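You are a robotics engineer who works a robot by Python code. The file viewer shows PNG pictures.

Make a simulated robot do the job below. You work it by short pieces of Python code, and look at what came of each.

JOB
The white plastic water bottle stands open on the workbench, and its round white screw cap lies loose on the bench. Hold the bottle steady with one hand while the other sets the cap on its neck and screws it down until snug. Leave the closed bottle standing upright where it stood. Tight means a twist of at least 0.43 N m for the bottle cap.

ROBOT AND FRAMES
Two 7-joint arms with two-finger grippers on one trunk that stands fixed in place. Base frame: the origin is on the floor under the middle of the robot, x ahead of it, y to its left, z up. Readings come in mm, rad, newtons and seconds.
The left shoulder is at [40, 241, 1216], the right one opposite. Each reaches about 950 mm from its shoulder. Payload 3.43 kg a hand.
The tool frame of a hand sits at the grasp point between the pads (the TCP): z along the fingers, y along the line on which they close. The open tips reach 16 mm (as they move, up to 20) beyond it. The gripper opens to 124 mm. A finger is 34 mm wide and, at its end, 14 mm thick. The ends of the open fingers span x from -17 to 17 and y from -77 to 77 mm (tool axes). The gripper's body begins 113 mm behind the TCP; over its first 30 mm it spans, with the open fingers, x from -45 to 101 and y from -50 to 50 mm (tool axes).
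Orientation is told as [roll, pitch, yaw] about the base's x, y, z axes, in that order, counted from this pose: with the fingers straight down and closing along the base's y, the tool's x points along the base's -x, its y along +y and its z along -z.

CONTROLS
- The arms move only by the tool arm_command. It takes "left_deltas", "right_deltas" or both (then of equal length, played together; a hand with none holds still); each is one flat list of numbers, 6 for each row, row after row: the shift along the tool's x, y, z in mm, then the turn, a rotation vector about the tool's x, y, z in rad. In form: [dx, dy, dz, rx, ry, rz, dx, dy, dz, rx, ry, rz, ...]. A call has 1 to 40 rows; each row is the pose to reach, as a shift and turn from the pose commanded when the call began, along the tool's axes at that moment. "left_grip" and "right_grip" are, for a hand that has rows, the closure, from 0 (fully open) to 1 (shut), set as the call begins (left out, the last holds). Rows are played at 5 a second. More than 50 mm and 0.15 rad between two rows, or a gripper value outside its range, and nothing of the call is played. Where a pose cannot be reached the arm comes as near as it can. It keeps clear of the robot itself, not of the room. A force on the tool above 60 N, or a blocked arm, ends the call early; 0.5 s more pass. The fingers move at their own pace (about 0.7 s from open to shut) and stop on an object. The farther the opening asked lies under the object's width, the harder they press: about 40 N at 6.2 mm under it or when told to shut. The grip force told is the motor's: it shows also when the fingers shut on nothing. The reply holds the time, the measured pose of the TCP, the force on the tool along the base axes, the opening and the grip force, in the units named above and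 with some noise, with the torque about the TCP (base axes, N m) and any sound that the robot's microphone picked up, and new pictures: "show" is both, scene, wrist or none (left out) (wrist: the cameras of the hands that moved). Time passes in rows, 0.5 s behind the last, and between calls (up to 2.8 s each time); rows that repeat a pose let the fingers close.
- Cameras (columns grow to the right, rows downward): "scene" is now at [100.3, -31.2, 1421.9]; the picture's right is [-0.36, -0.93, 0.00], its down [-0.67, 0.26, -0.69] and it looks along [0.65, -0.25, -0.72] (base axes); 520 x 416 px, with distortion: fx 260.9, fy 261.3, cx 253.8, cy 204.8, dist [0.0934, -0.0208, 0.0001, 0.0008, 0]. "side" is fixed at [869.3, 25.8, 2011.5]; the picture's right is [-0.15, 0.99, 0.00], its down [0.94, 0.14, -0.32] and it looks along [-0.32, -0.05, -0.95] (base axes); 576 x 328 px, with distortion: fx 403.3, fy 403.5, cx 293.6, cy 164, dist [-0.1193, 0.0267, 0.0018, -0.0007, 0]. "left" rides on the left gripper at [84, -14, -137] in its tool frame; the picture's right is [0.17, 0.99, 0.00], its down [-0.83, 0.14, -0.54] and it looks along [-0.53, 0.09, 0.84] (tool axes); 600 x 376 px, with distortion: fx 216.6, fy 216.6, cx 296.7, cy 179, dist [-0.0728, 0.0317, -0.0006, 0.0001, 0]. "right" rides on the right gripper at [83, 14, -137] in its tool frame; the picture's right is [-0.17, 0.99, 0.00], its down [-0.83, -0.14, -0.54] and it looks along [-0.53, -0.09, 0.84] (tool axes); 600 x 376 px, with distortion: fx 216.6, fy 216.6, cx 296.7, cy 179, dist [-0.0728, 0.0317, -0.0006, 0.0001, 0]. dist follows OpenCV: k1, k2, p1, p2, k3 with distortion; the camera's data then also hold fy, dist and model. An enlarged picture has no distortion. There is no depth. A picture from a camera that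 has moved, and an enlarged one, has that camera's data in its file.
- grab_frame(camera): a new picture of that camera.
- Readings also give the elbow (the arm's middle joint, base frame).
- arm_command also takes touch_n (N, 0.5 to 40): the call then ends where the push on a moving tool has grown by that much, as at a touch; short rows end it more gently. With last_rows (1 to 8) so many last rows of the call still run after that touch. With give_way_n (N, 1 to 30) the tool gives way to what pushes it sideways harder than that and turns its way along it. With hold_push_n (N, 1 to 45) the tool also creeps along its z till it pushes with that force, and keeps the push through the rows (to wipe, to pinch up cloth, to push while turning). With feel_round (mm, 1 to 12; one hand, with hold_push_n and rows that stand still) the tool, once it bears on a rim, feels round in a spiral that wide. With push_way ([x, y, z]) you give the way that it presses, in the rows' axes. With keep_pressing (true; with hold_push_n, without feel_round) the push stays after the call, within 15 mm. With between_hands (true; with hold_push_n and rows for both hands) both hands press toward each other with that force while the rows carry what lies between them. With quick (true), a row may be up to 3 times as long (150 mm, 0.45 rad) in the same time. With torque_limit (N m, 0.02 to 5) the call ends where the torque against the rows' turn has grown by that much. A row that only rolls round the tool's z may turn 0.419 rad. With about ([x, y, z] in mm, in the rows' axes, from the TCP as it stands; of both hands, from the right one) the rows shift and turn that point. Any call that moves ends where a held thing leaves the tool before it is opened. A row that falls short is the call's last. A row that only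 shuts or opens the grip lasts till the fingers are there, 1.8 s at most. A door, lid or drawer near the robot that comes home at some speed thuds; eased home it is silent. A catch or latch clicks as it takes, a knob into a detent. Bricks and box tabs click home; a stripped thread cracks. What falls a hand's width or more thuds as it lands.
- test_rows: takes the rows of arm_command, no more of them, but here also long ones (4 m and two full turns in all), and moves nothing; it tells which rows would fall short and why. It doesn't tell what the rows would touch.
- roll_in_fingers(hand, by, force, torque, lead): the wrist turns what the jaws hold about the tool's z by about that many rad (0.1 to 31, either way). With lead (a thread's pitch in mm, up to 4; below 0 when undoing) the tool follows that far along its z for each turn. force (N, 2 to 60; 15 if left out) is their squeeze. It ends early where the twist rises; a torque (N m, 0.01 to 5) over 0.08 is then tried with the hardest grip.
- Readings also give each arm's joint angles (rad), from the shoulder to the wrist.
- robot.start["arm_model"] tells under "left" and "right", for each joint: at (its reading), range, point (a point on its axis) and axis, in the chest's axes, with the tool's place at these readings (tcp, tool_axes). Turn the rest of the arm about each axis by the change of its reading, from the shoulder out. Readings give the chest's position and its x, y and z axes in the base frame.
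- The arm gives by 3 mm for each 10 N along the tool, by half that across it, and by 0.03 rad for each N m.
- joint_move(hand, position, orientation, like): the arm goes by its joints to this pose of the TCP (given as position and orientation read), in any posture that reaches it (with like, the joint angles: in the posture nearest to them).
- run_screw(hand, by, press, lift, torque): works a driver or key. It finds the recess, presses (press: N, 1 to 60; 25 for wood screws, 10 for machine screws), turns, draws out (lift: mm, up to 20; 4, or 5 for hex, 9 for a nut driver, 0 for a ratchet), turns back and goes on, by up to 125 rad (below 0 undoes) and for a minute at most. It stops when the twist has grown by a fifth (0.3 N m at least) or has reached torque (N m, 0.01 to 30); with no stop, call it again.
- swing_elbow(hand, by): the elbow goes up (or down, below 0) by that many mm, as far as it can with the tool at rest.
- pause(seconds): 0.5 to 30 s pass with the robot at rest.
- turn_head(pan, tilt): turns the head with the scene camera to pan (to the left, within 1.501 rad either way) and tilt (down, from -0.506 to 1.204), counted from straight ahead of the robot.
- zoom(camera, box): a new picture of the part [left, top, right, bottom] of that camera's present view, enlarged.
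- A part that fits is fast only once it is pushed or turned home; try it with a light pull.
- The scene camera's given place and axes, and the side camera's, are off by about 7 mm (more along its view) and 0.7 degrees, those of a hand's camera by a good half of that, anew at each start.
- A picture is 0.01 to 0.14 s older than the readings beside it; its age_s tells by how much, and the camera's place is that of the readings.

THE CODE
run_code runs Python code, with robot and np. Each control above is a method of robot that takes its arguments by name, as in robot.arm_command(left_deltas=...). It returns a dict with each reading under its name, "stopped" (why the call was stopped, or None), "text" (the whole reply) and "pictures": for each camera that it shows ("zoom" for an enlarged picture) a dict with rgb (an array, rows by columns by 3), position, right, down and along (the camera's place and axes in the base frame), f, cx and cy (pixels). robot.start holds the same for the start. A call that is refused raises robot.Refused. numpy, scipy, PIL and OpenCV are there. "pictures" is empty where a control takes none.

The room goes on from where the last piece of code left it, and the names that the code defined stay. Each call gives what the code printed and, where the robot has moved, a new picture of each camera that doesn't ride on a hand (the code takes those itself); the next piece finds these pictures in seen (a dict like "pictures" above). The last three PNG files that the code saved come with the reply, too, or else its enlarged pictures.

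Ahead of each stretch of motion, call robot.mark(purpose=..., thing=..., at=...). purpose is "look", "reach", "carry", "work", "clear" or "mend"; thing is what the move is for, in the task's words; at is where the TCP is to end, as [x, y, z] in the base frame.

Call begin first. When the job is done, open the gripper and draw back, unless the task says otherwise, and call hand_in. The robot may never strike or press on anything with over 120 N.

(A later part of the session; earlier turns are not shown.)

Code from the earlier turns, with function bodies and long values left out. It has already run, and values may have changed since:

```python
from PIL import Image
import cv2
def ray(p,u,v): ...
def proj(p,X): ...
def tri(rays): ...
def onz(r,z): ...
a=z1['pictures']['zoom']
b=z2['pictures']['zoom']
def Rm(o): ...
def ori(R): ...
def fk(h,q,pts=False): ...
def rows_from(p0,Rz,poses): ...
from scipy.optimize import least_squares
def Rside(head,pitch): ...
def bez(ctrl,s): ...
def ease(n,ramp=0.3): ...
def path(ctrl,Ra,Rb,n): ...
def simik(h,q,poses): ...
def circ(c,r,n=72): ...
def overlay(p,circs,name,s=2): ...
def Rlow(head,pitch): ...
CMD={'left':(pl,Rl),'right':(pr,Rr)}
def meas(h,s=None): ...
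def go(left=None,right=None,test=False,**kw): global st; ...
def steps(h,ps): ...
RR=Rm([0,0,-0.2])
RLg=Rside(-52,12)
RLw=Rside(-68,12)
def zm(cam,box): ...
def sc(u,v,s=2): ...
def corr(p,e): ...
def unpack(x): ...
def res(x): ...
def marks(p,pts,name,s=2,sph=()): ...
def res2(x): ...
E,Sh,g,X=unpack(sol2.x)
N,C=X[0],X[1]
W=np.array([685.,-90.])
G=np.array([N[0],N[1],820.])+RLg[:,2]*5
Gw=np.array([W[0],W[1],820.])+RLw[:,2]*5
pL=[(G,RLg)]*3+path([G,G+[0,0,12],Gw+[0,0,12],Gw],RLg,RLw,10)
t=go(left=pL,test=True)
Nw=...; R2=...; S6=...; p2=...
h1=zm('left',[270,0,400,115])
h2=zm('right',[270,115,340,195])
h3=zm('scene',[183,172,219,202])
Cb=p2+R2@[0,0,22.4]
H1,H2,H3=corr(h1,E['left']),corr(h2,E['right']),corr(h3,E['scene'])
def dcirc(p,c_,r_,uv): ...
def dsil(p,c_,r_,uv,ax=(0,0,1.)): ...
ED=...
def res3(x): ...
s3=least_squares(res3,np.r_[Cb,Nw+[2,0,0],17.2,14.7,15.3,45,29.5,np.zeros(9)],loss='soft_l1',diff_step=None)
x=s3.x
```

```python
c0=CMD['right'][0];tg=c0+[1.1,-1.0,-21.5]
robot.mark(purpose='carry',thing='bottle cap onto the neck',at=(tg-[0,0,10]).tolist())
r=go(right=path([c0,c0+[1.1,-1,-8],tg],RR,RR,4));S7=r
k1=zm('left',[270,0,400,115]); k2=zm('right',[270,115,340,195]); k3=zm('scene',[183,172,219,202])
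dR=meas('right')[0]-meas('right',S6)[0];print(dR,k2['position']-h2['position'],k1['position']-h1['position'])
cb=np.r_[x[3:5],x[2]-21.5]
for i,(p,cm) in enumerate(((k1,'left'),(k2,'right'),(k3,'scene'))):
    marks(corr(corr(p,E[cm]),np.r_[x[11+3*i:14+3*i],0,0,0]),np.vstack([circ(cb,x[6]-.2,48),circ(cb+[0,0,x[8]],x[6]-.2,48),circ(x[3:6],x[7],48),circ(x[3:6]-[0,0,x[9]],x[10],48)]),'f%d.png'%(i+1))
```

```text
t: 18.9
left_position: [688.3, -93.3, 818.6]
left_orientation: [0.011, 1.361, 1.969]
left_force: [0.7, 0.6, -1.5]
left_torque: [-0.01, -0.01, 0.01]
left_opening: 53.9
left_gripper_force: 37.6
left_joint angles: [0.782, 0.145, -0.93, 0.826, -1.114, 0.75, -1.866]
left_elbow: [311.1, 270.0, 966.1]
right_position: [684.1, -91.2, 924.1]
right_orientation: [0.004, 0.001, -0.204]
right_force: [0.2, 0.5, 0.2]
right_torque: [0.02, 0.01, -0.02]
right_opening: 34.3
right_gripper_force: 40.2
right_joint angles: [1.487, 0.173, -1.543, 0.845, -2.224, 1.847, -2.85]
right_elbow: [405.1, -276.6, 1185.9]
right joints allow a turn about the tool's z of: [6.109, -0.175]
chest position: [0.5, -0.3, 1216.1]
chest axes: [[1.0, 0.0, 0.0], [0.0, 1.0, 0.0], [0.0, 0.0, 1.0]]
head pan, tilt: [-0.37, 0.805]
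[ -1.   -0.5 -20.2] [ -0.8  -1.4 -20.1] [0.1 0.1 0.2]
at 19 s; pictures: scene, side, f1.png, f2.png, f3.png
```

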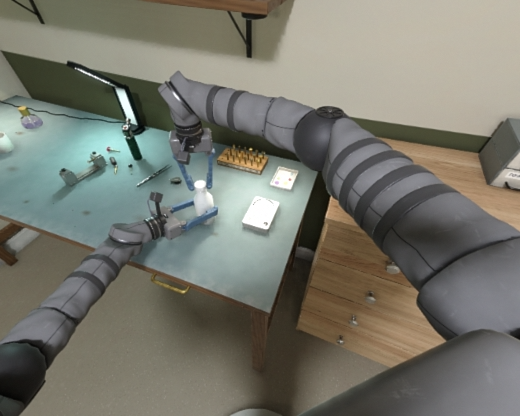

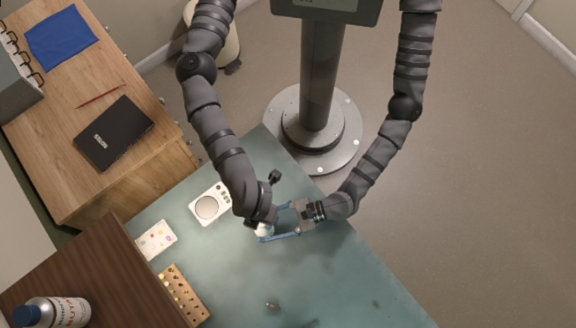

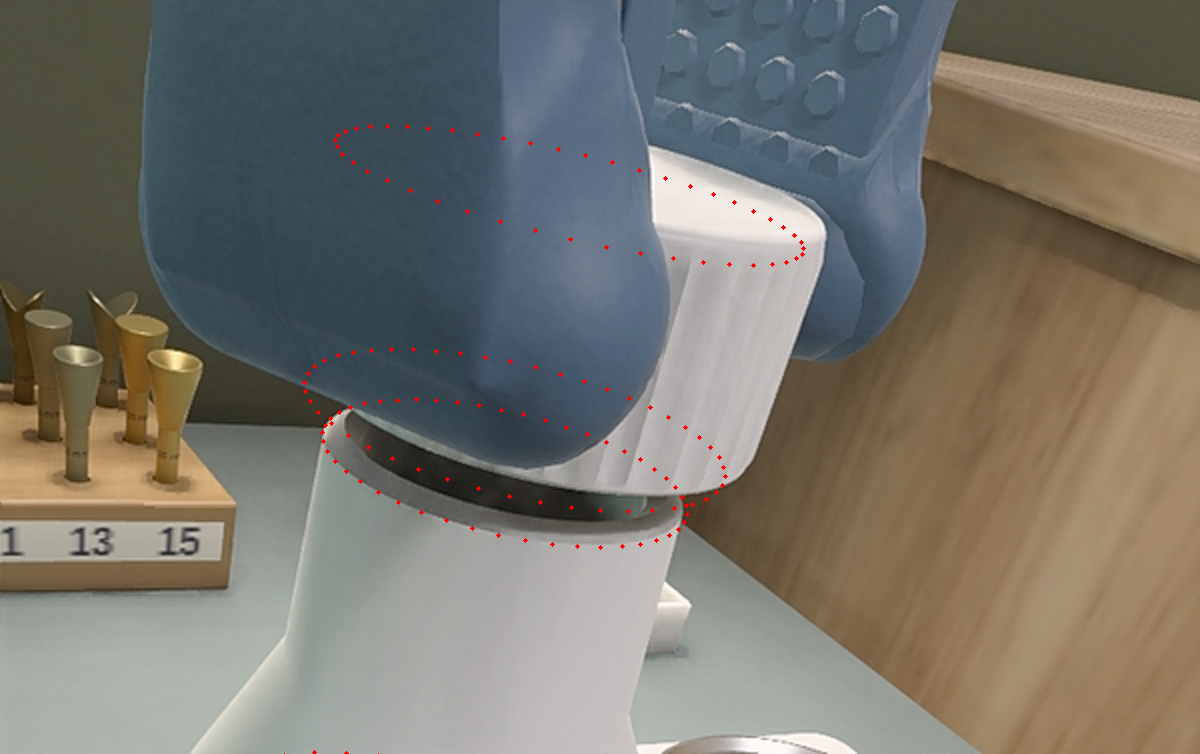

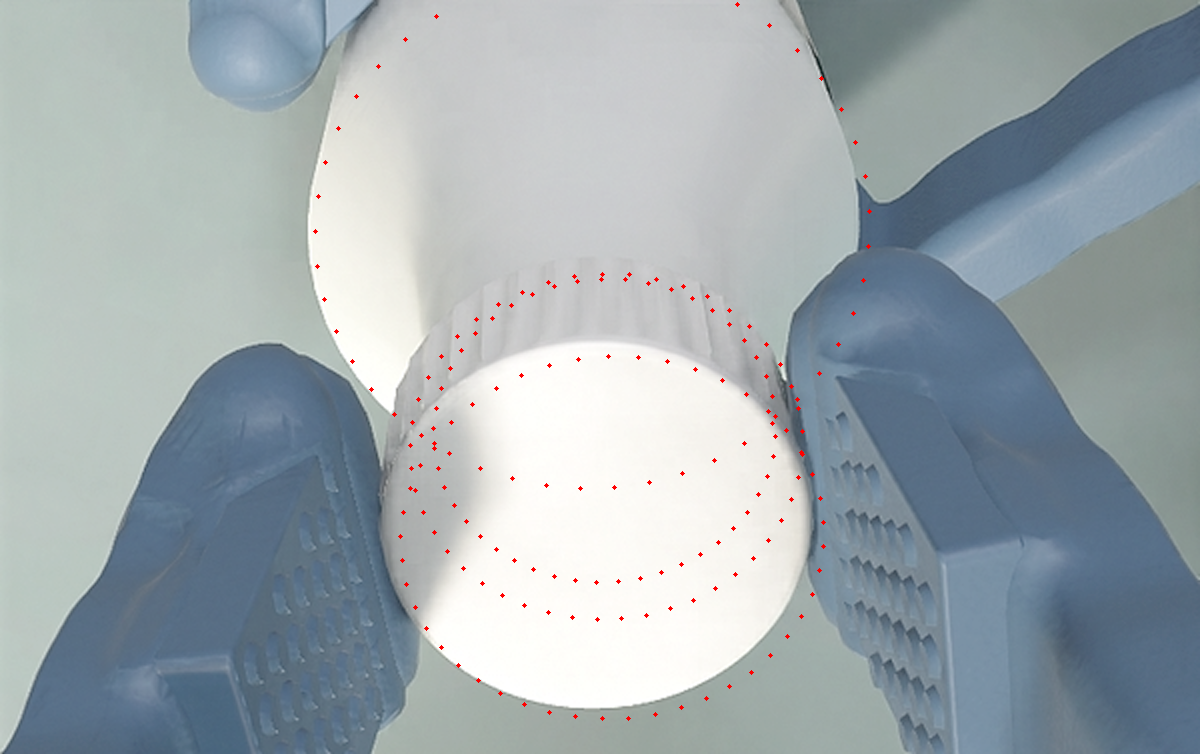

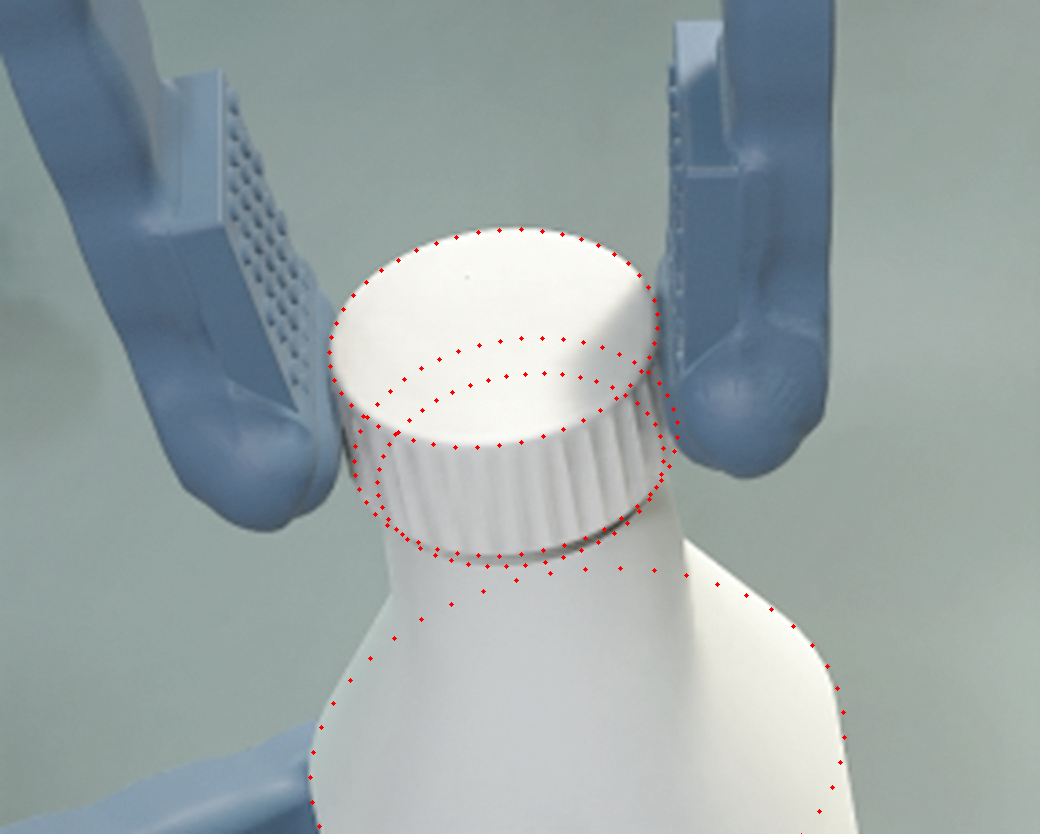

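```python
c0=CMD['right'][0]
ps=[(c0+[1.4,0,-1.5],RR)]+[(c0+[1.4,0,-z],RR) for z in np.arange(3.5,18,1.75)]
robot.mark(purpose='carry',thing='bottle cap onto the neck',at=ps[-3][0].tolist())
r=go(right=ps,touch_n=5);S8=r
def look3(dz=None):
    ks=[zm('left',[270,0,400,115]),zm('right',[270,115,340,195]),zm('scene',[183,172,219,202])]
    dz=meas('right')[0][2]-meas('right',S6)[0][2] if dz is None else dz
    cb=np.r_[x[3:5],x[2]+dz];print('cap bottom under rim by',x[5]+.8-cb[2])
    for i,(p,cm) in enumerate(zip(ks,('left','right','scene'))):
        marks(corr(corr(p,E[cm]),np.r_[x[11+3*i:14+3*i],0,0,0]),np.vstack([circ(cb,x[6]-.2,36),circ(cb+[0,0,x[8]],x[6]-.2,36),circ(x[3:6]-[0,0,x[9]],x[10],48)]),'f%d.png'%(i+1))
    return ks
K8=look3()
```

```text
t: 21.8
left_position: [688.3, -95.4, 819.0]
left_orientation: [0.011, 1.359, 1.967]
left_force: [0.9, 0.0, -0.5]
left_torque: [0.02, 0.01, -0.01]
left_opening: 53.9
left_gripper_force: 37.5
left_joint angles: [0.784, 0.141, -0.93, 0.82, -1.114, 0.754, -1.871]
left_elbow: [310.6, 265.9, 967.2]
right_position: [687.3, -90.6, 909.5]
right_orientation: [0.002, 0.003, -0.204]
right_force: [-0.1, -0.2, 0.9]
right_torque: [-0.03, 0.02, 0.02]
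right_opening: 34.3
right_gripper_force: 39.9
right_joint angles: [1.466, 0.159, -1.546, 0.812, -2.22, 1.82, -2.855]
right_elbow: [404.6, -269.2, 1178.5]
right joints allow a turn about the tool's z of: [6.109, -0.175]
chest position: [0.4, -0.3, 1216.1]
chest axes: [[1.0, 0.0, 0.0], [0.0, 1.0, 0.0], [0.0, 0.0, 1.0]]
head pan, tilt: [-0.37, 0.805]
stopped in row 10 (right hand): the force on the tool changed by as much as was asked; the commanded pose now lies on the row's line, as far along as the tool got
cap bottom under rim by 10.716437572864493
at 22 s; pictures: scene, side, f1.png, f2.png, f3.png
```

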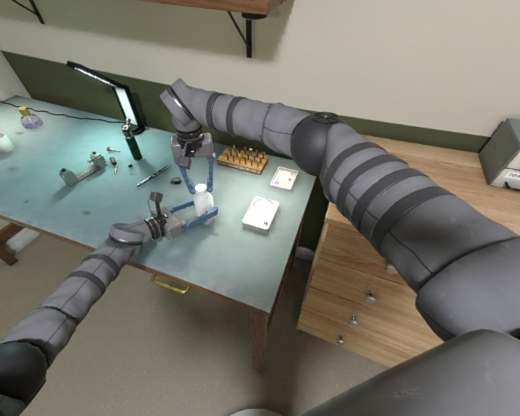

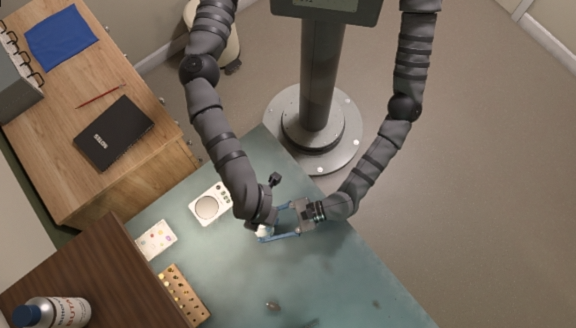

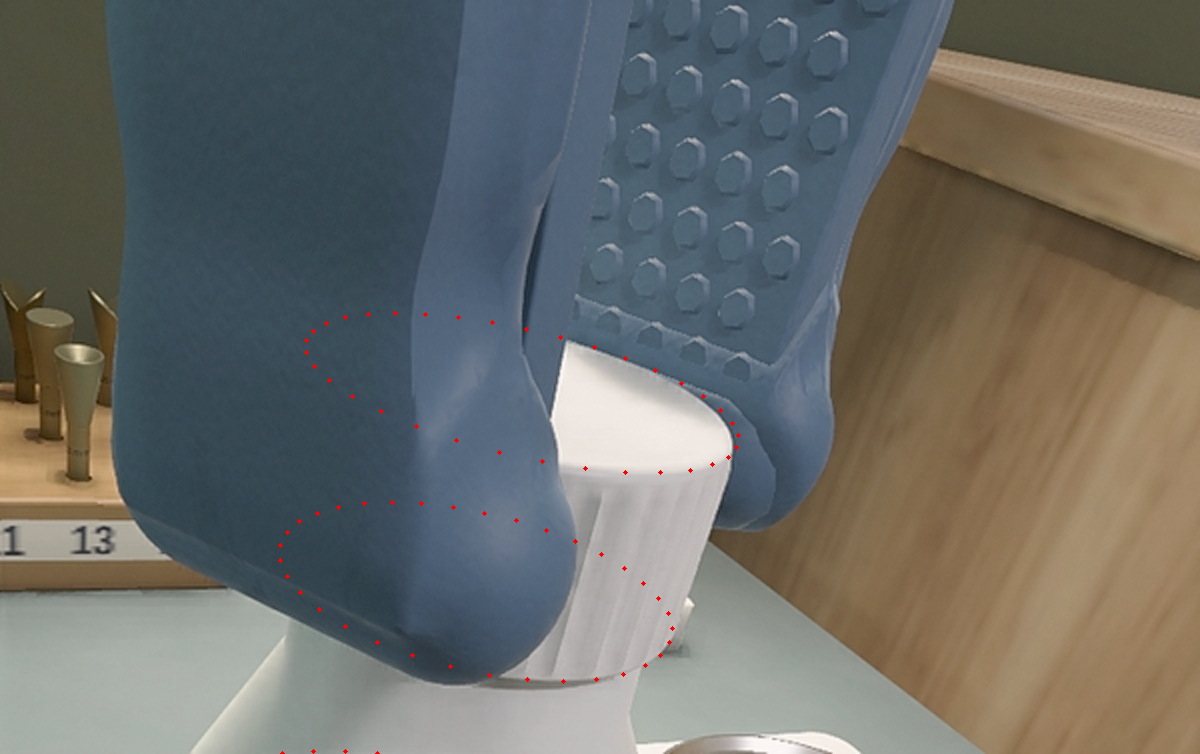

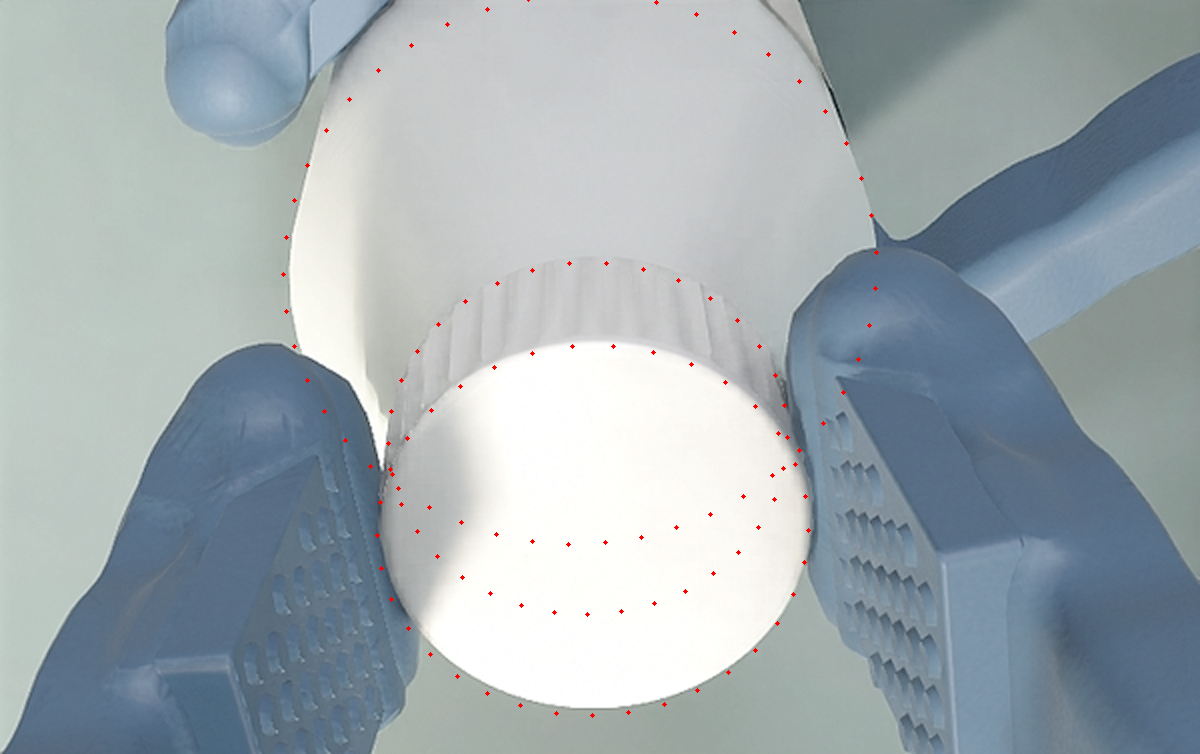

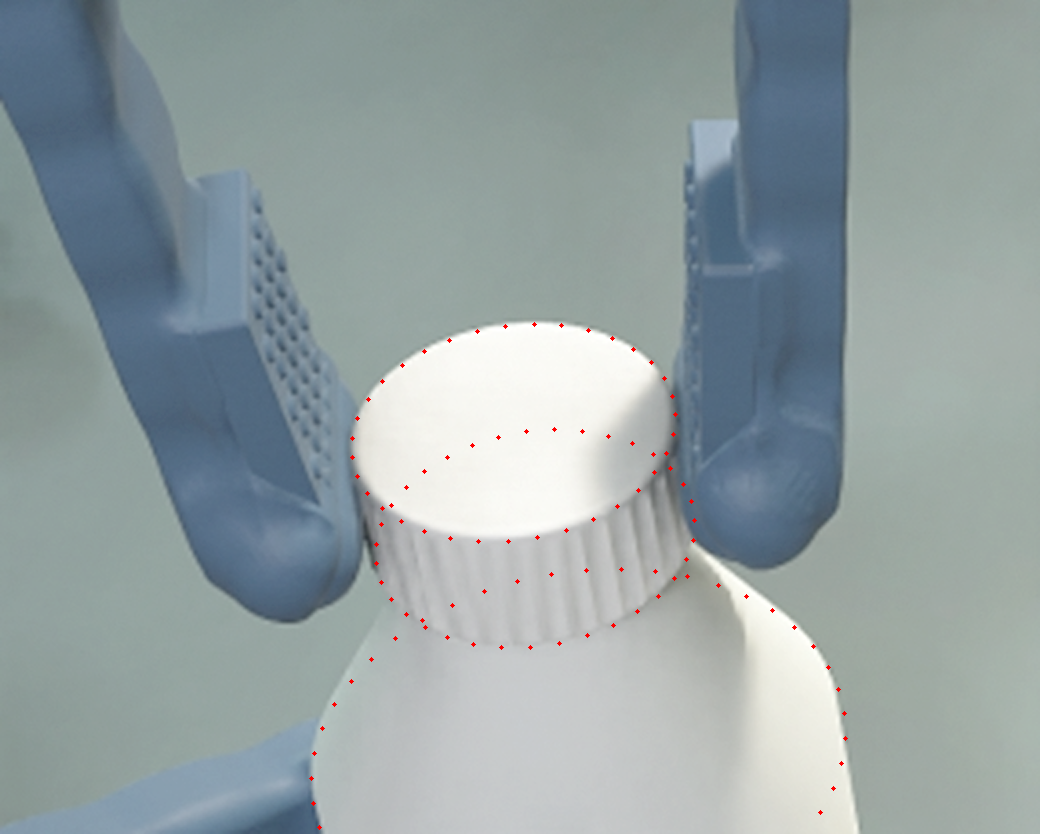

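```python
inc=[0.06,0.13]+[0.2]*12+[0.17,0.14]+[0.12]*24
ang=np.cumsum(inc);print(ang[-1])
rows=[float(v) for a_ in ang for v in (0,0,0,0,0,a_)]
t=robot.test_rows(right_deltas=rows)['text'];print(t)
if 'every row' in t:
    robot.mark(purpose='work',thing='bottle cap: screw it down',at=(meas('right')[0]-[0,0,3]).tolist())
    r=robot.arm_command(right_deltas=rows,hold_push_n=6,torque_limit=0.2);st=r;S9=r;print(r['text'])
    K9=look3()
```

```text
5.780000000000003
every row is in reach
t: 28.3
left_position: [688.5, -95.4, 819.0]
left_orientation: [-0.004, 1.361, 1.957]
left_force: [-0.4, 0.0, 1.2]
left_torque: [0.0, -0.14, 0.37]
left_opening: 53.9
left_gripper_force: 37.5
left_joint angles: [0.78, 0.141, -0.929, 0.824, -1.114, 0.744, -1.869]
left_elbow: [310.6, 265.1, 967.7]
right_position: [687.0, -90.7, 907.1]
right_orientation: [0.002, 0.002, 1.697]
right_force: [-0.1, -1.2, 1.1]
right_torque: [-0.09, 0.02, -0.34]
right_opening: 34.3
right_gripper_force: 40.0
right_joint angles: [1.314, 0.12, -1.147, 0.803, -2.714, 2.047, 1.363]
right_elbow: [398.2, -256.6, 1135.8]
right joints allow a turn about the tool's z of: [1.745, -4.538]
chest position: [0.2, -0.3, 1216.1]
chest axes: [[1.0, 0.0, 0.0002], [0.0, 1.0, 0.0], [-0.0002, 0.0, 1.0]]
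head pan, tilt: [-0.37, 0.805]
stopped in row 31 (right hand): the torque grew by the amount asked; the commanded pose is now the measured one
cap bottom under rim by 13.11643757286447
at 28 s; pictures: scene, side, f1.png, f2.png, f3.png
```

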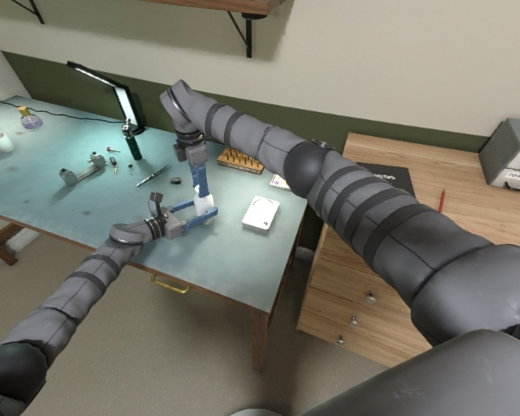

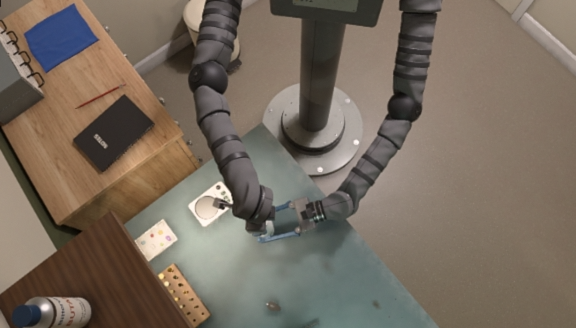

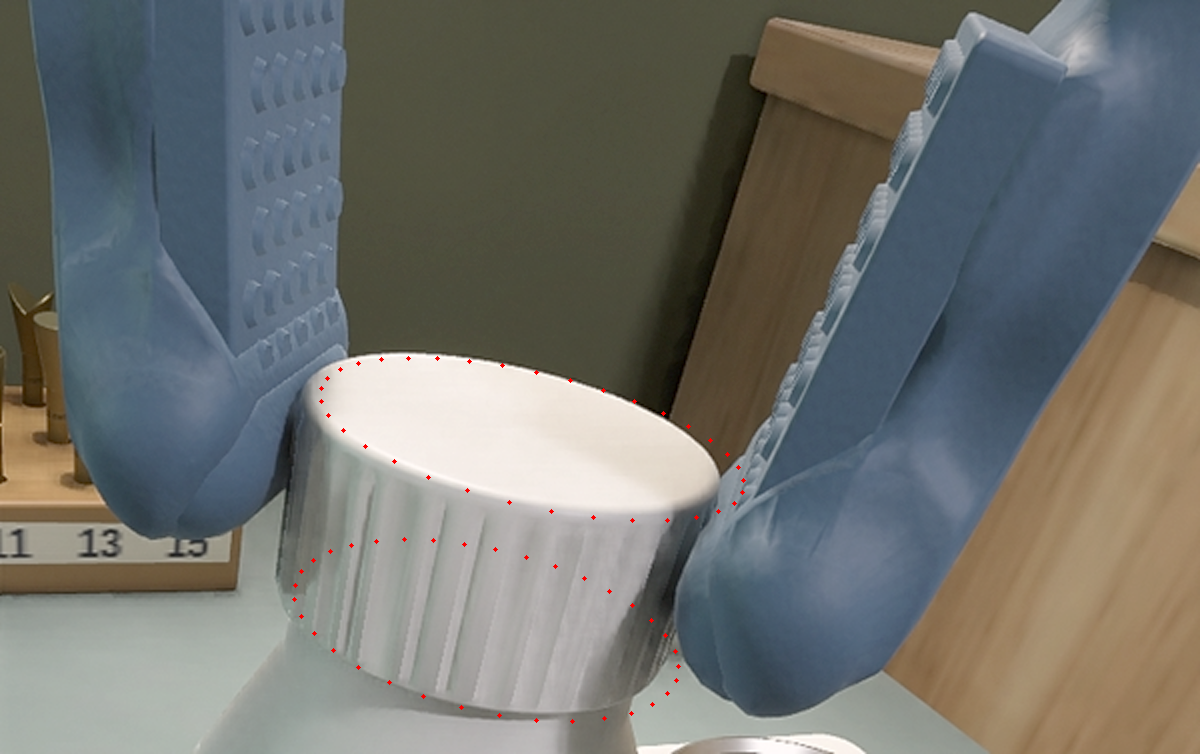

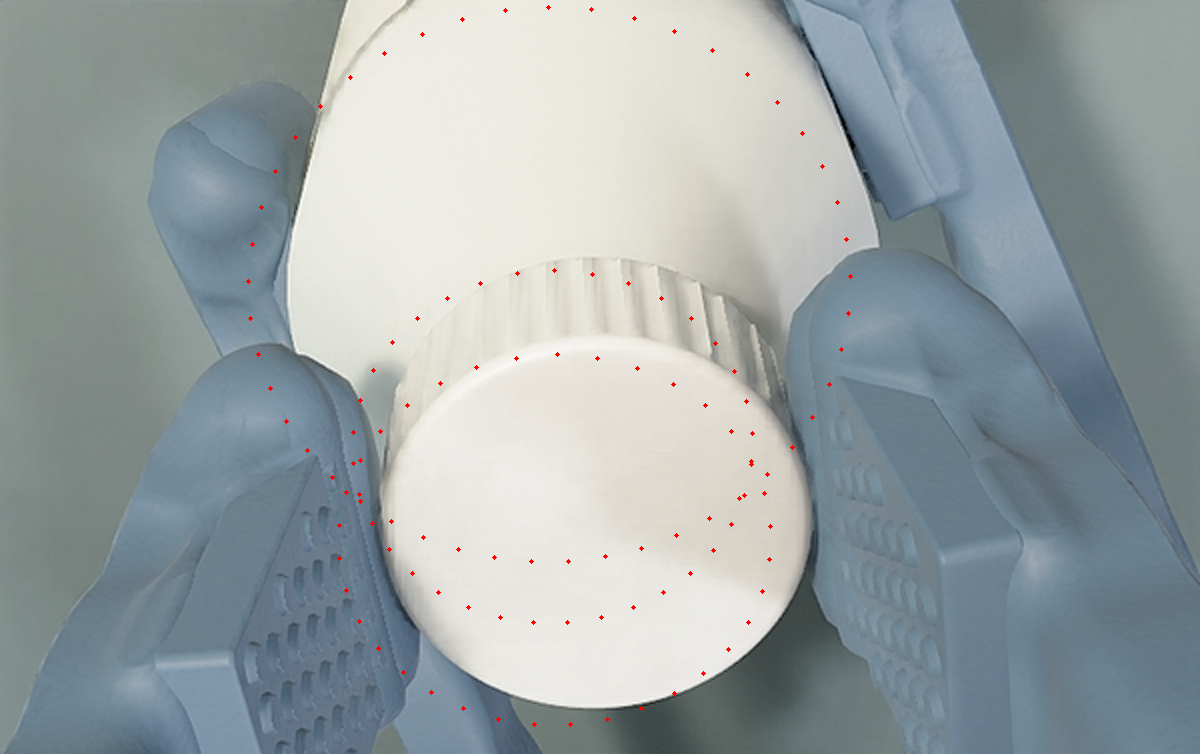

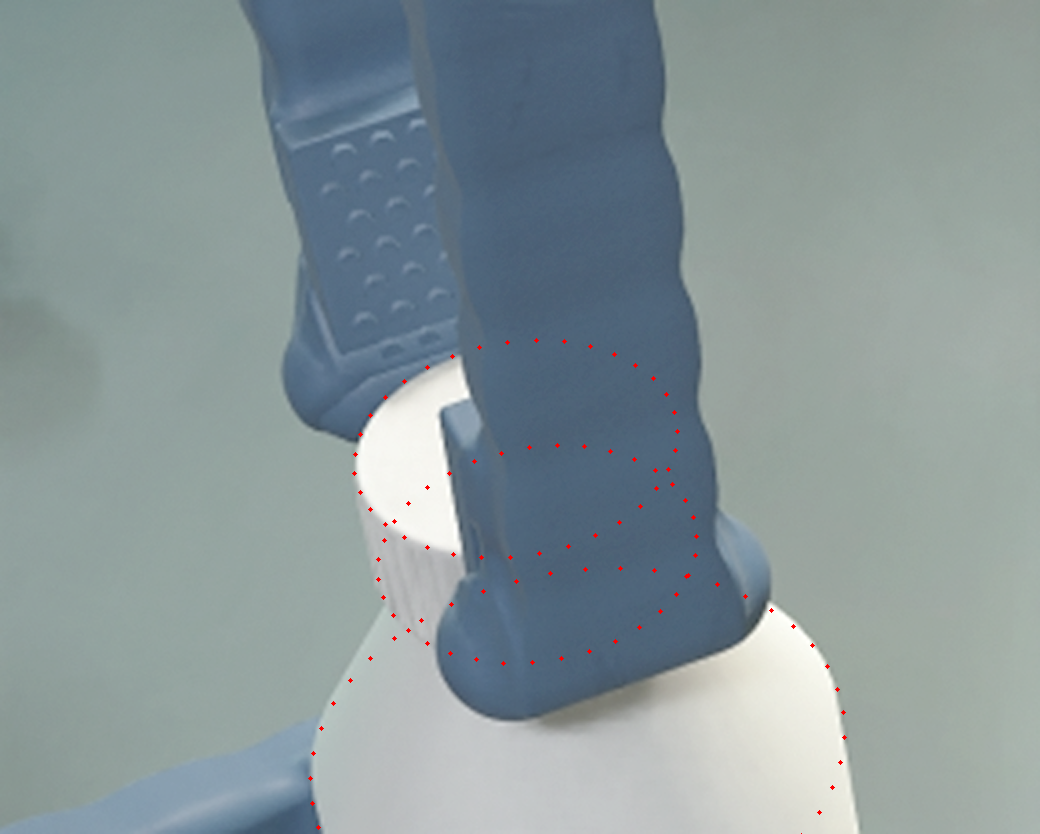

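```python
def twist(total,n,dz=0.,**kw):
    global st
    rows=[float(v) for i in range(1,n+1) for v in (0,0,dz*i/n,0,0,total*i/n)]
    r=robot.arm_command(right_deltas=rows,**kw);st=r
    print(r['t'],r['stopped'],'yaw',r['right_orientation'],'pos',r['right_position'],'F',r['right_force'],'TR',r['right_torque'],'TL',r['left_torque'],[l for l in r['text'].split('\n') if 'sound' in l or 'heard' in l])
    return r
robot.mark(purpose='work',thing='bottle cap: tighten until snug',at=meas('right')[0].tolist())
r=twist(0.09,4,dz=0.8,torque_limit=1.0)
print(r['text'])
```

```text
29.7 None yaw [0.008, -0.001, 1.64] pos [686.9, -90.9, 907.3] F [-1.5, 0.3, -0.2] TR [0.05, 0.07, 0.42] TL [0.08, 0.08, -0.4] []
t: 29.7
left_position: [688.0, -95.4, 819.1]
left_orientation: [0.006, 1.359, 1.94]
left_force: [2.0, -1.1, -1.1]
left_torque: [0.08, 0.08, -0.4]
left_opening: 53.9
left_gripper_force: 36.7
left_joint angles: [0.798, 0.134, -0.934, 0.789, -1.112, 0.794, -1.897]
left_elbow: [314.7, 267.2, 972.6]
right_position: [686.9, -90.9, 907.3]
right_orientation: [0.008, -0.001, 1.64]
right_force: [-1.5, 0.3, -0.2]
right_torque: [0.05, 0.07, 0.42]
right_opening: 34.3
right_gripper_force: 39.7
right_joint angles: [1.347, 0.133, -1.236, 0.799, -2.599, 1.998, 1.459]
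right_elbow: [399.2, -262.5, 1144.7]
right joints allow a turn about the tool's z of: [1.571, -4.538]
chest position: [0.5, -0.3, 1216.1]
chest axes: [[1.0, 0.0, 0.0], [0.0, 1.0, 0.0], [0.0, 0.0, 1.0]]
head pan, tilt: [-0.37, 0.805]
at 30 s; pictures: scene, side
```

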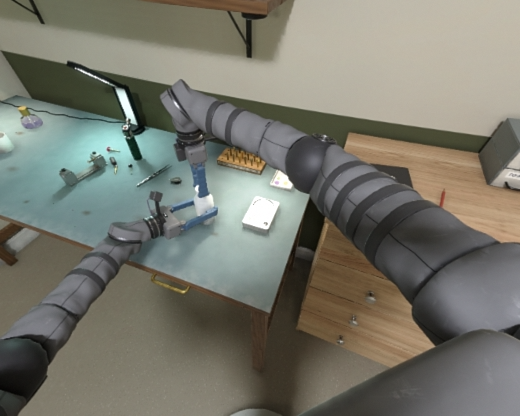

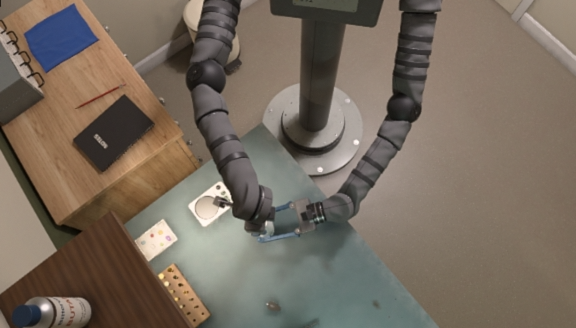

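```python
r=twist(0.15,7,dz=0.6,torque_limit=0.2)
print(r['text']);K10=look3()
```

```text
32.1 stopped in row 7 (right hand): the torque grew by the amount asked; the commanded pose is now the measured one yaw [0.009, 0.0, 1.525] pos [686.8, -91.1, 907.2] F [-0.5, -0.6, 0.3] TR [0.0, -0.04, 0.12] TL [0.0, 0.03, -0.1] []
t: 32.1
left_position: [687.9, -94.5, 818.6]
left_orientation: [0.017, 1.358, 1.944]
left_force: [0.5, -0.8, -1.8]
left_torque: [0.0, 0.03, -0.1]
left_opening: 53.9
left_gripper_force: 37.7
left_joint angles: [0.803, 0.131, -0.935, 0.777, -1.112, 0.81, -1.908]
left_elbow: [314.4, 264.9, 971.3]
right_position: [686.8, -91.1, 907.2]
right_orientation: [0.009, 0.0, 1.525]
right_force: [-0.5, -0.6, 0.3]
right_torque: [0.0, -0.04, 0.12]
right_opening: 34.3
right_gripper_force: 39.9
right_joint angles: [1.382, 0.141, -1.332, 0.794, -2.478, 1.946, 1.611]
right_elbow: [401.7, -263.3, 1153.8]
right joints allow a turn about the tool's z of: [1.396, -4.712]
chest position: [0.4, -0.3, 1216.1]
chest axes: [[1.0, 0.0, 0.0], [0.0, 1.0, 0.0], [0.0, 0.0, 1.0]]
head pan, tilt: [-0.37, 0.805]
stopped in row 7 (right hand): the torque grew by the amount asked; the commanded pose is now the measured one
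cap bottom under rim by 13.016437572864447
at 32 s; pictures: scene, side, f1.png, f2.png, f3.png
```

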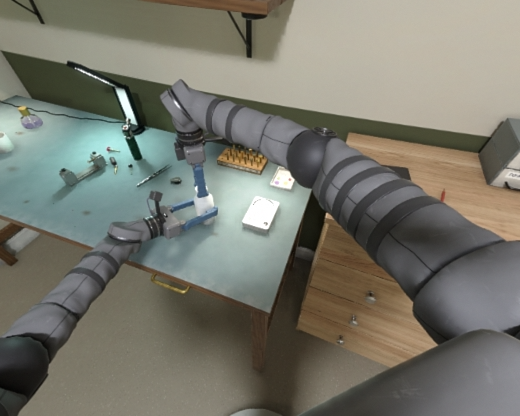

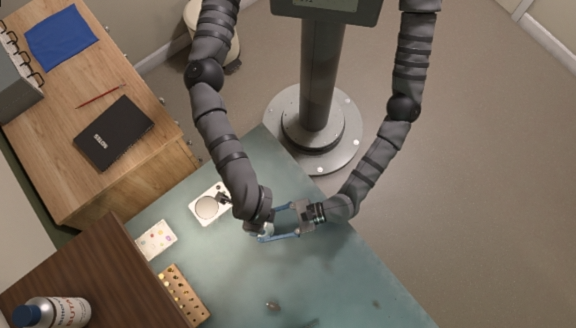

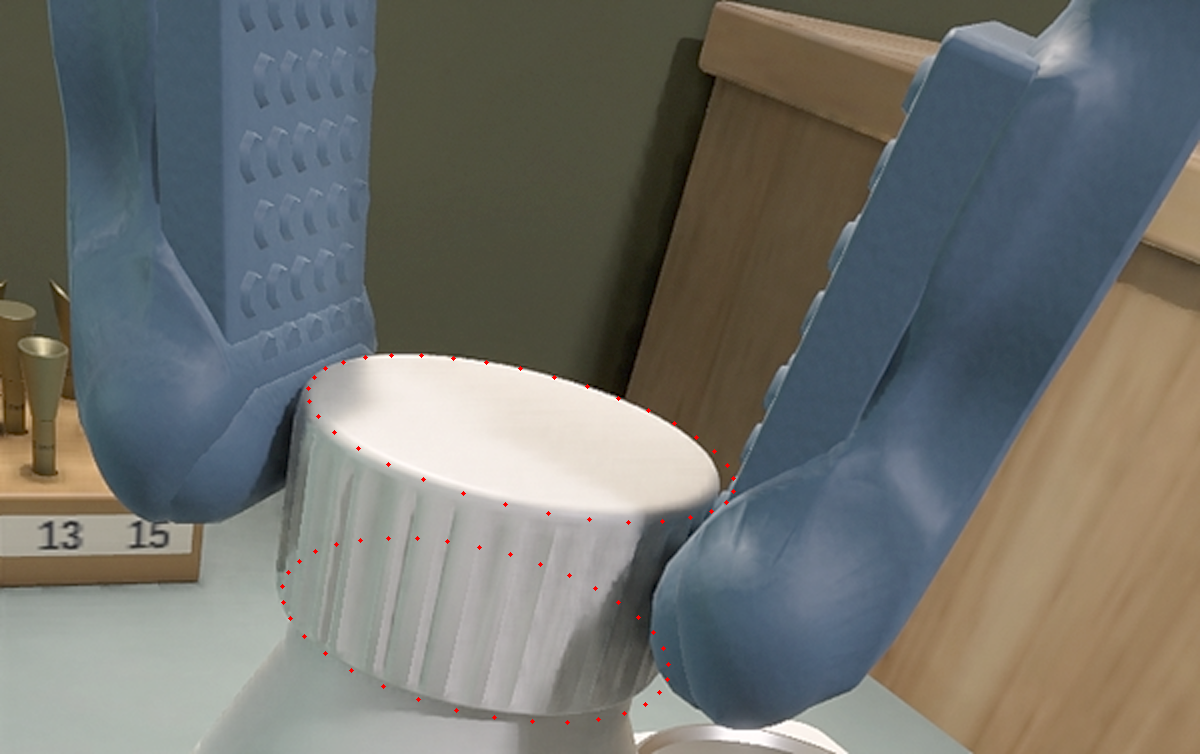

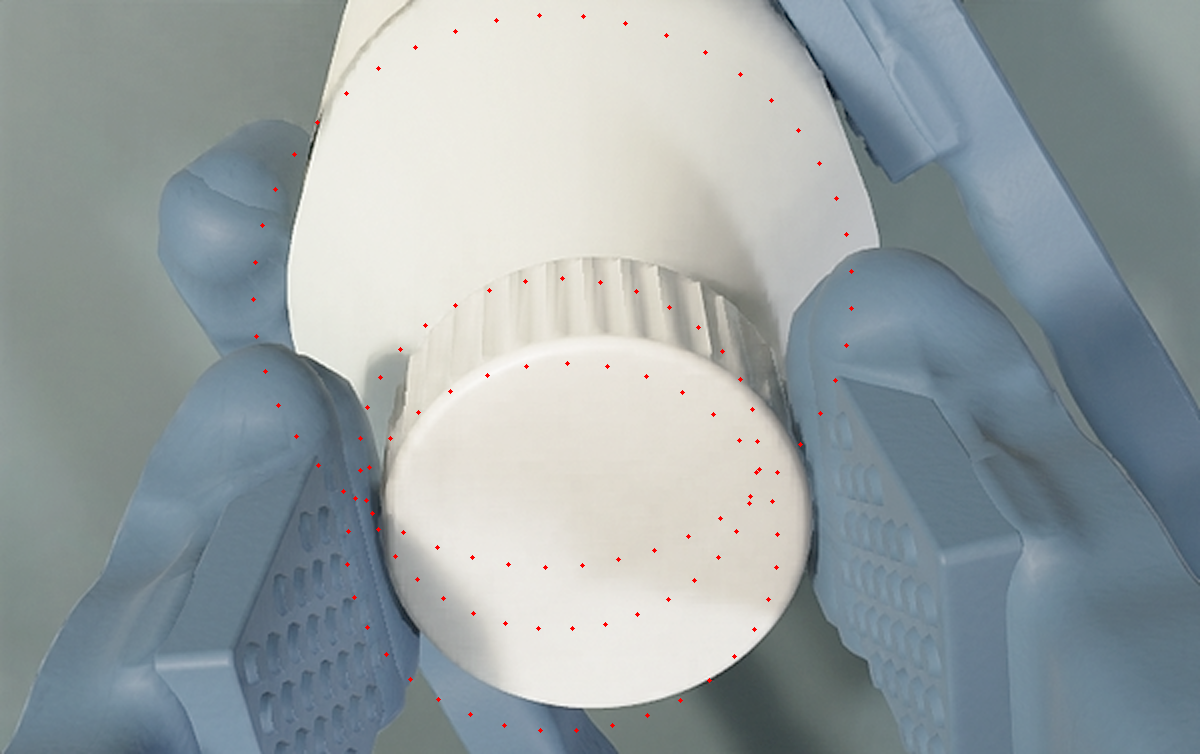

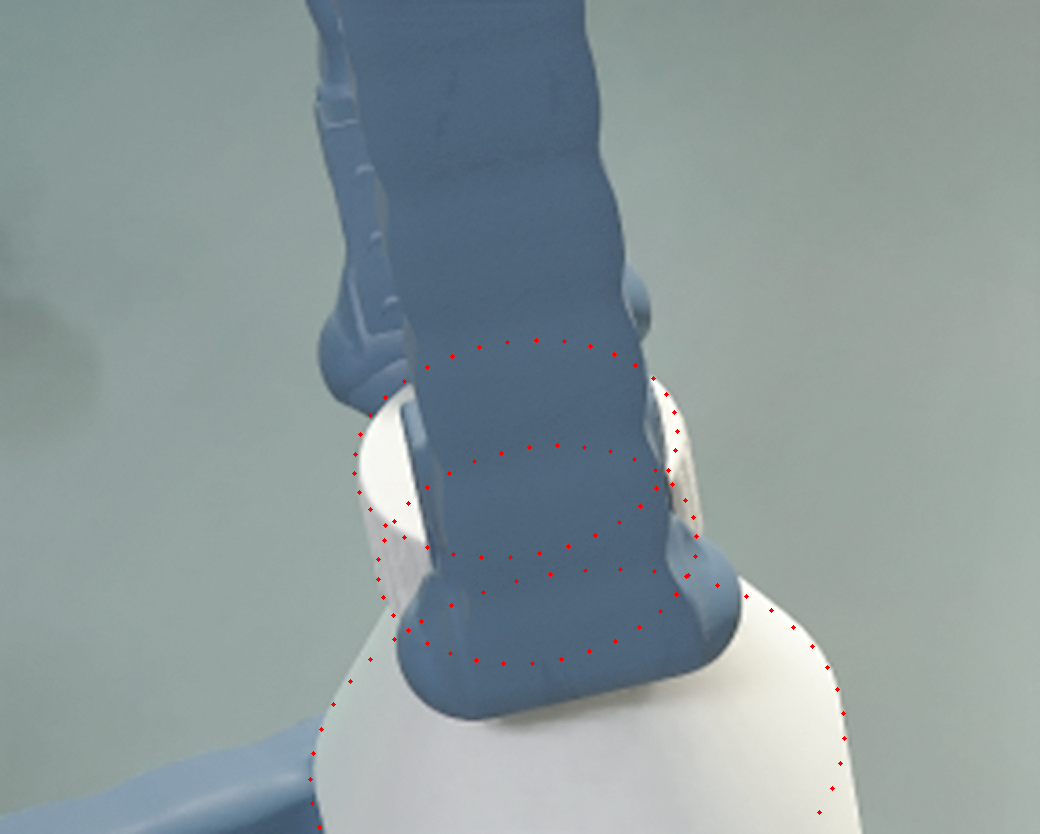

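```python
CMD['right']=meas('right');c0,Rc=CMD['right']
away=np.array([560,-190,1040.])
robot.mark(purpose='clear',thing='bottle cap',at=away.tolist())
pR=[(c0,Rc)]*4+path([c0,c0+[0,0,110],away],Rc,Rc,11)
Gb=G-[0.5,0.5,1.0]
pL=[CMD['left']]*10+path([Gw,Gw+[0,0,12],Gb+[0,0,13],Gb],RLw,RLg,10)
pR+=[pR[-1]]*(len(pL)-len(pR))
t=go(left=pL,right=pR,test=True);print(t,steps('right',pR))
if 'every row' in t:
    r=go(right=[(c0,Rc)],right_grip=0.5)
    if r['right_opening']>50:
        robot.mark(purpose='carry',thing='closed water bottle back to where it stood, as the right hand draws back',at=Gb.tolist())
        r=go(left=pL[4:],right=pR[4:],show='wrist');S11=r
        marks(corr(r['pictures']['left'],E['left']),np.vstack([circ([N[0],N[1],820],29.5,24),circ([N[0],N[1],760.5],29.5,24)]),'f1.png')
        g3=zm('side',[235,222,305,285]);marks(corr(g3,E['side']),circ(N+[0,0,2],17.2,24),'f3.png')
```

```text
every row is in reach (np.float64(30.180743646914415), 0.0)
t: 33.0
left_position: [688.0, -94.2, 818.6]
left_orientation: [0.013, 1.36, 1.945]
left_force: [0.4, -0.5, -0.5]
left_mean force: [0.2, -0.62, -0.98]
left_torque: [0.02, 0.01, 0.01]
left_opening: 53.9
left_gripper_force: 37.3
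left_joint angles: [0.799, 0.133, -0.934, 0.78, -1.11, 0.805, -1.908]
left_elbow: [315.9, 265.9, 974.6]
right_position: [686.9, -91.1, 907.2]
right_orientation: [0.009, 0.0, 1.525]
right_force: [0.0, 0.0, 0.4]
right_mean force: [-0.23, -0.11, 0.26]
right_torque: [0.01, 0.01, -0.01]
right_opening: 62.5
right_gripper_force: 0.0
right_joint angles: [1.382, 0.141, -1.332, 0.794, -2.478, 1.946, 1.611]
right_elbow: [401.7, -263.3, 1153.8]
right joints allow a turn about the tool's z of: [1.396, -4.712]
chest position: [0.4, -0.3, 1216.1]
chest axes: [[1.0, 0.0, 0.0], [0.0, 1.0, 0.0], [0.0, 0.0, 1.0]]
head pan, tilt: [-0.37, 0.805]
t: 36.8
left_position: [771.6, -69.1, 817.2]
left_orientation: [-0.002, 1.359, 2.203]
left_force: [-1.0, -0.6, 1.8]
left_torque: [-0.06, 0.0, -0.02]
left_opening: 53.9
left_gripper_force: 37.4
left_joint angles: [0.866, -0.002, -0.778, 0.51, -1.049, 0.641, -1.977]
left_elbow: [333.0, 215.7, 995.1]
right_position: [559.1, -190.7, 1039.1]
right_orientation: [0.009, 0.0, 1.525]
right_force: [0.5, -0.2, -0.5]
right_torque: [0.0, 0.03, 0.01]
right_opening: 62.5
right_gripper_force: 0.1
right_joint angles: [1.534, 0.649, -1.328, 1.614, -2.395, 2.255, 1.766]
right_elbow: [348.9, -440.2, 1212.5]
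left joints allow a turn about the tool's z of: [1.047, -5.411]
right joints allow a turn about the tool's z of: [1.396, -4.887]
chest position: [0.2, -0.3, 1216.1]
chest axes: [[1.0, 0.0, 0.0002], [0.0, 1.0, 0.0], [-0.0002, 0.0, 1.0]]
head pan, tilt: [-0.37, 0.805]
at 37 s; pictures: scene, side, f1.png, f3.png
```

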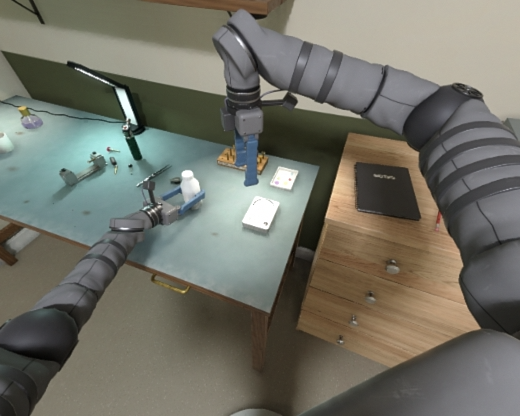

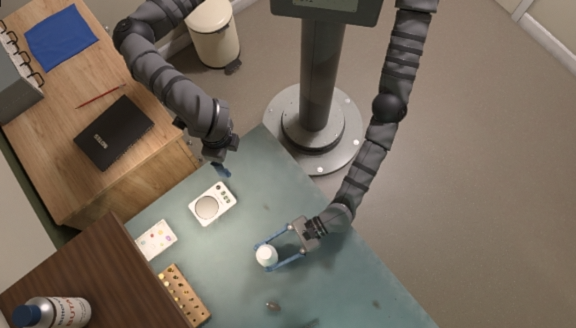

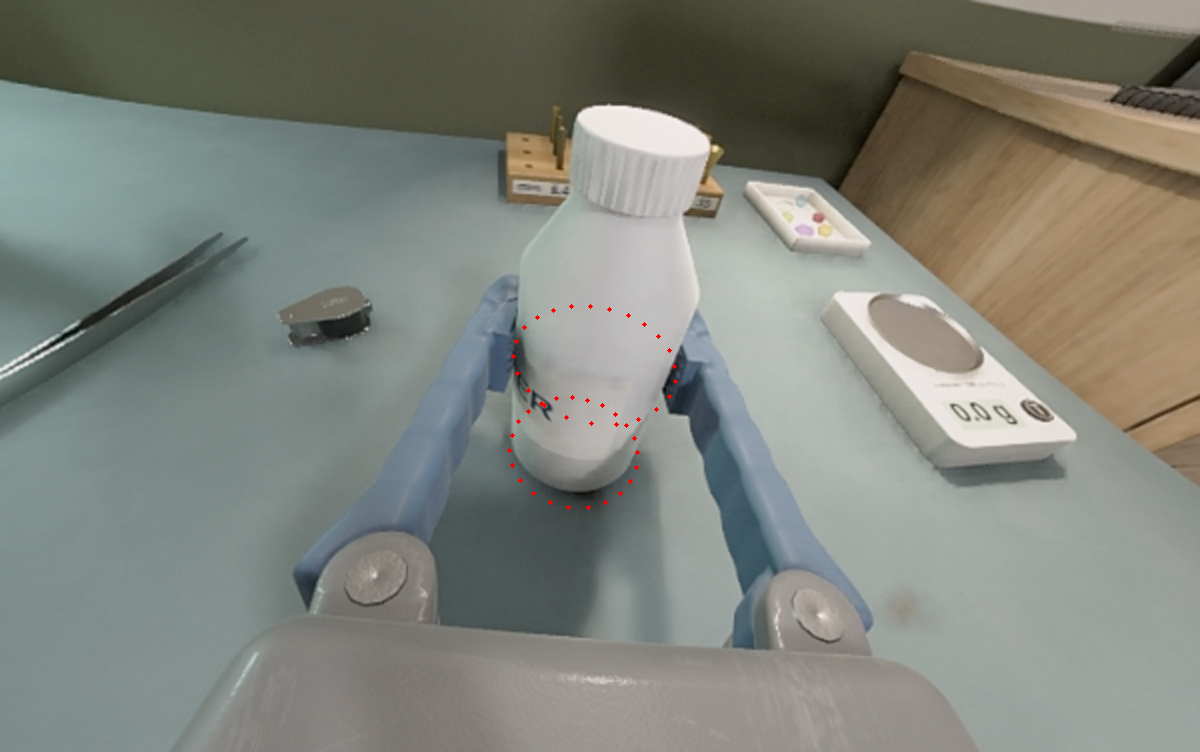

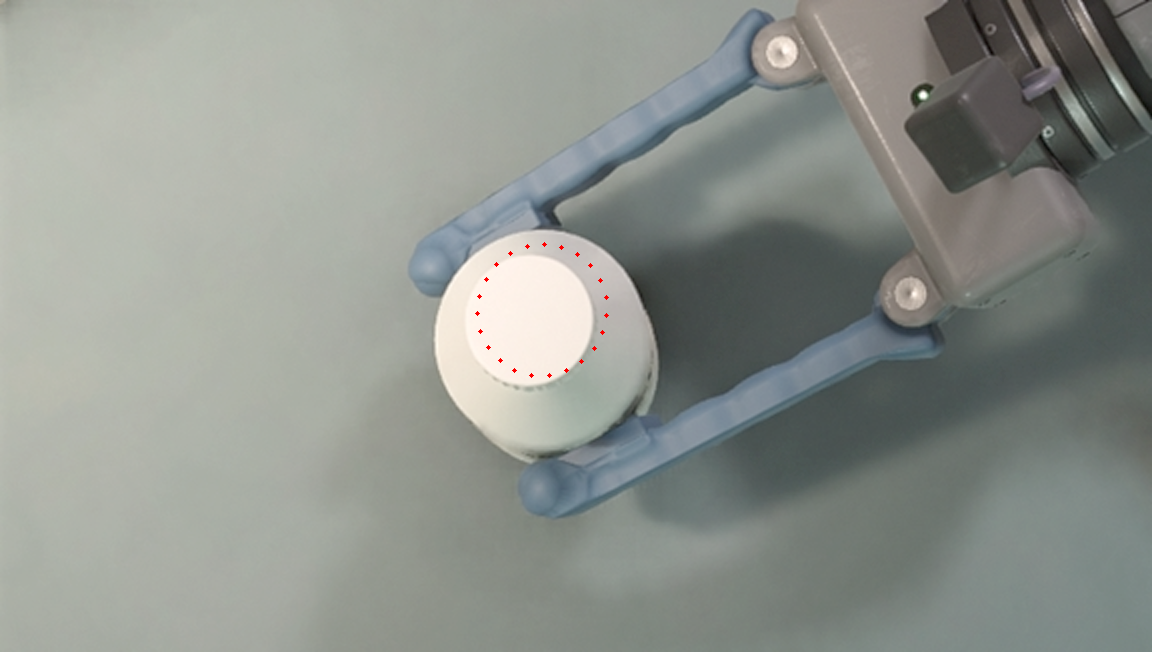

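```python
CMD['left']=meas('left');c0,Rc=CMD['left']
end=c0-Rc[:,2]*170+[0,0,50]
pL=path([c0,c0-Rc[:,2]*110,end],Rc,Rc,10)
t=go(left=pL,test=True);print(t)
robot.mark(purpose='clear',thing='water bottle',at=end.tolist())
r=go(left=[(c0,Rc)],left_grip=0.15)
if r['left_opening']>90 and 'every row' in t:
    r=go(left=pL,show='wrist')
    e1=zm('scene',[150,160,230,245]);e2=zm('side',[240,205,310,275])
    Image.fromarray(np.hstack([a['rgb'],e1['rgb']])).save('f1.png');Image.fromarray(np.hstack([b['rgb'],e2['rgb']])).save('f2.png')
    e3=zm('left',[240,30,380,170]);Image.fromarray(cv2.resize(e3['rgb'],None,fx=2,fy=2,interpolation=cv2.INTER_CUBIC)).save('f3.png')
```

```text
every row is in reach
t: 37.7
left_position: [769.8, -70.1, 816.6]
left_orientation: [-0.007, 1.36, 2.2]
left_force: [-0.7, 0.4, -0.4]
left_mean force: [-0.27, 0.49, 0.93]
left_torque: [0.0, -0.02, 0.03]
left_opening: 104.6
left_gripper_force: 0.2
left_joint angles: [0.866, -0.005, -0.773, 0.501, -1.045, 0.646, -1.99]
left_elbow: [332.0, 220.6, 995.7]
right_position: [559.2, -190.8, 1039.0]
right_orientation: [0.009, 0.0, 1.525]
right_force: [-0.1, 0.7, 0.7]
right_mean force: [-0.21, 0.12, -0.27]
right_torque: [0.0, -0.01, -0.01]
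right_opening: 62.5
right_gripper_force: 0.0
right_joint angles: [1.534, 0.649, -1.328, 1.614, -2.395, 2.255, 1.766]
right_elbow: [350.6, -439.1, 1208.1]
left joints allow a turn about the tool's z of: [1.047, -5.411]
chest position: [0.4, -0.3, 1216.1]
chest axes: [[1.0, 0.0, 0.0], [0.0, 1.0, 0.0], [0.0, 0.0, 1.0]]
head pan, tilt: [-0.37, 0.805]
t: 40.3
left_position: [669.0, 65.4, 904.0]
left_orientation: [-0.008, 1.357, 2.202]
left_force: [-0.3, -0.2, -0.2]
left_torque: [-0.02, -0.04, 0.02]
left_opening: 104.6
left_gripper_force: 0.0
left_joint angles: [0.754, 0.675, -1.058, 1.508, -1.154, 0.3, -1.21]
left_elbow: [256.4, 448.4, 1003.4]
right_position: [559.2, -190.8, 1039.0]
right_orientation: [0.009, 0.0, 1.525]
right_force: [-0.1, 0.7, -0.1]
right_torque: [0.01, 0.01, -0.01]
right_opening: 62.5
right_gripper_force: 0.0
right_joint angles: [1.532, 0.649, -1.328, 1.614, -2.395, 2.255, 1.766]
right_elbow: [350.6, -439.1, 1208.1]
left joints allow a turn about the tool's z of: [1.92, -6.283]
chest position: [0.4, -0.3, 1216.1]
chest axes: [[1.0, 0.0, 0.0], [0.0, 1.0, 0.0], [0.0, 0.0, 1.0]]
head pan, tilt: [-0.37, 0.805]
at 40 s; pictures: scene, side, f1.png, f2.png, f3.png
```

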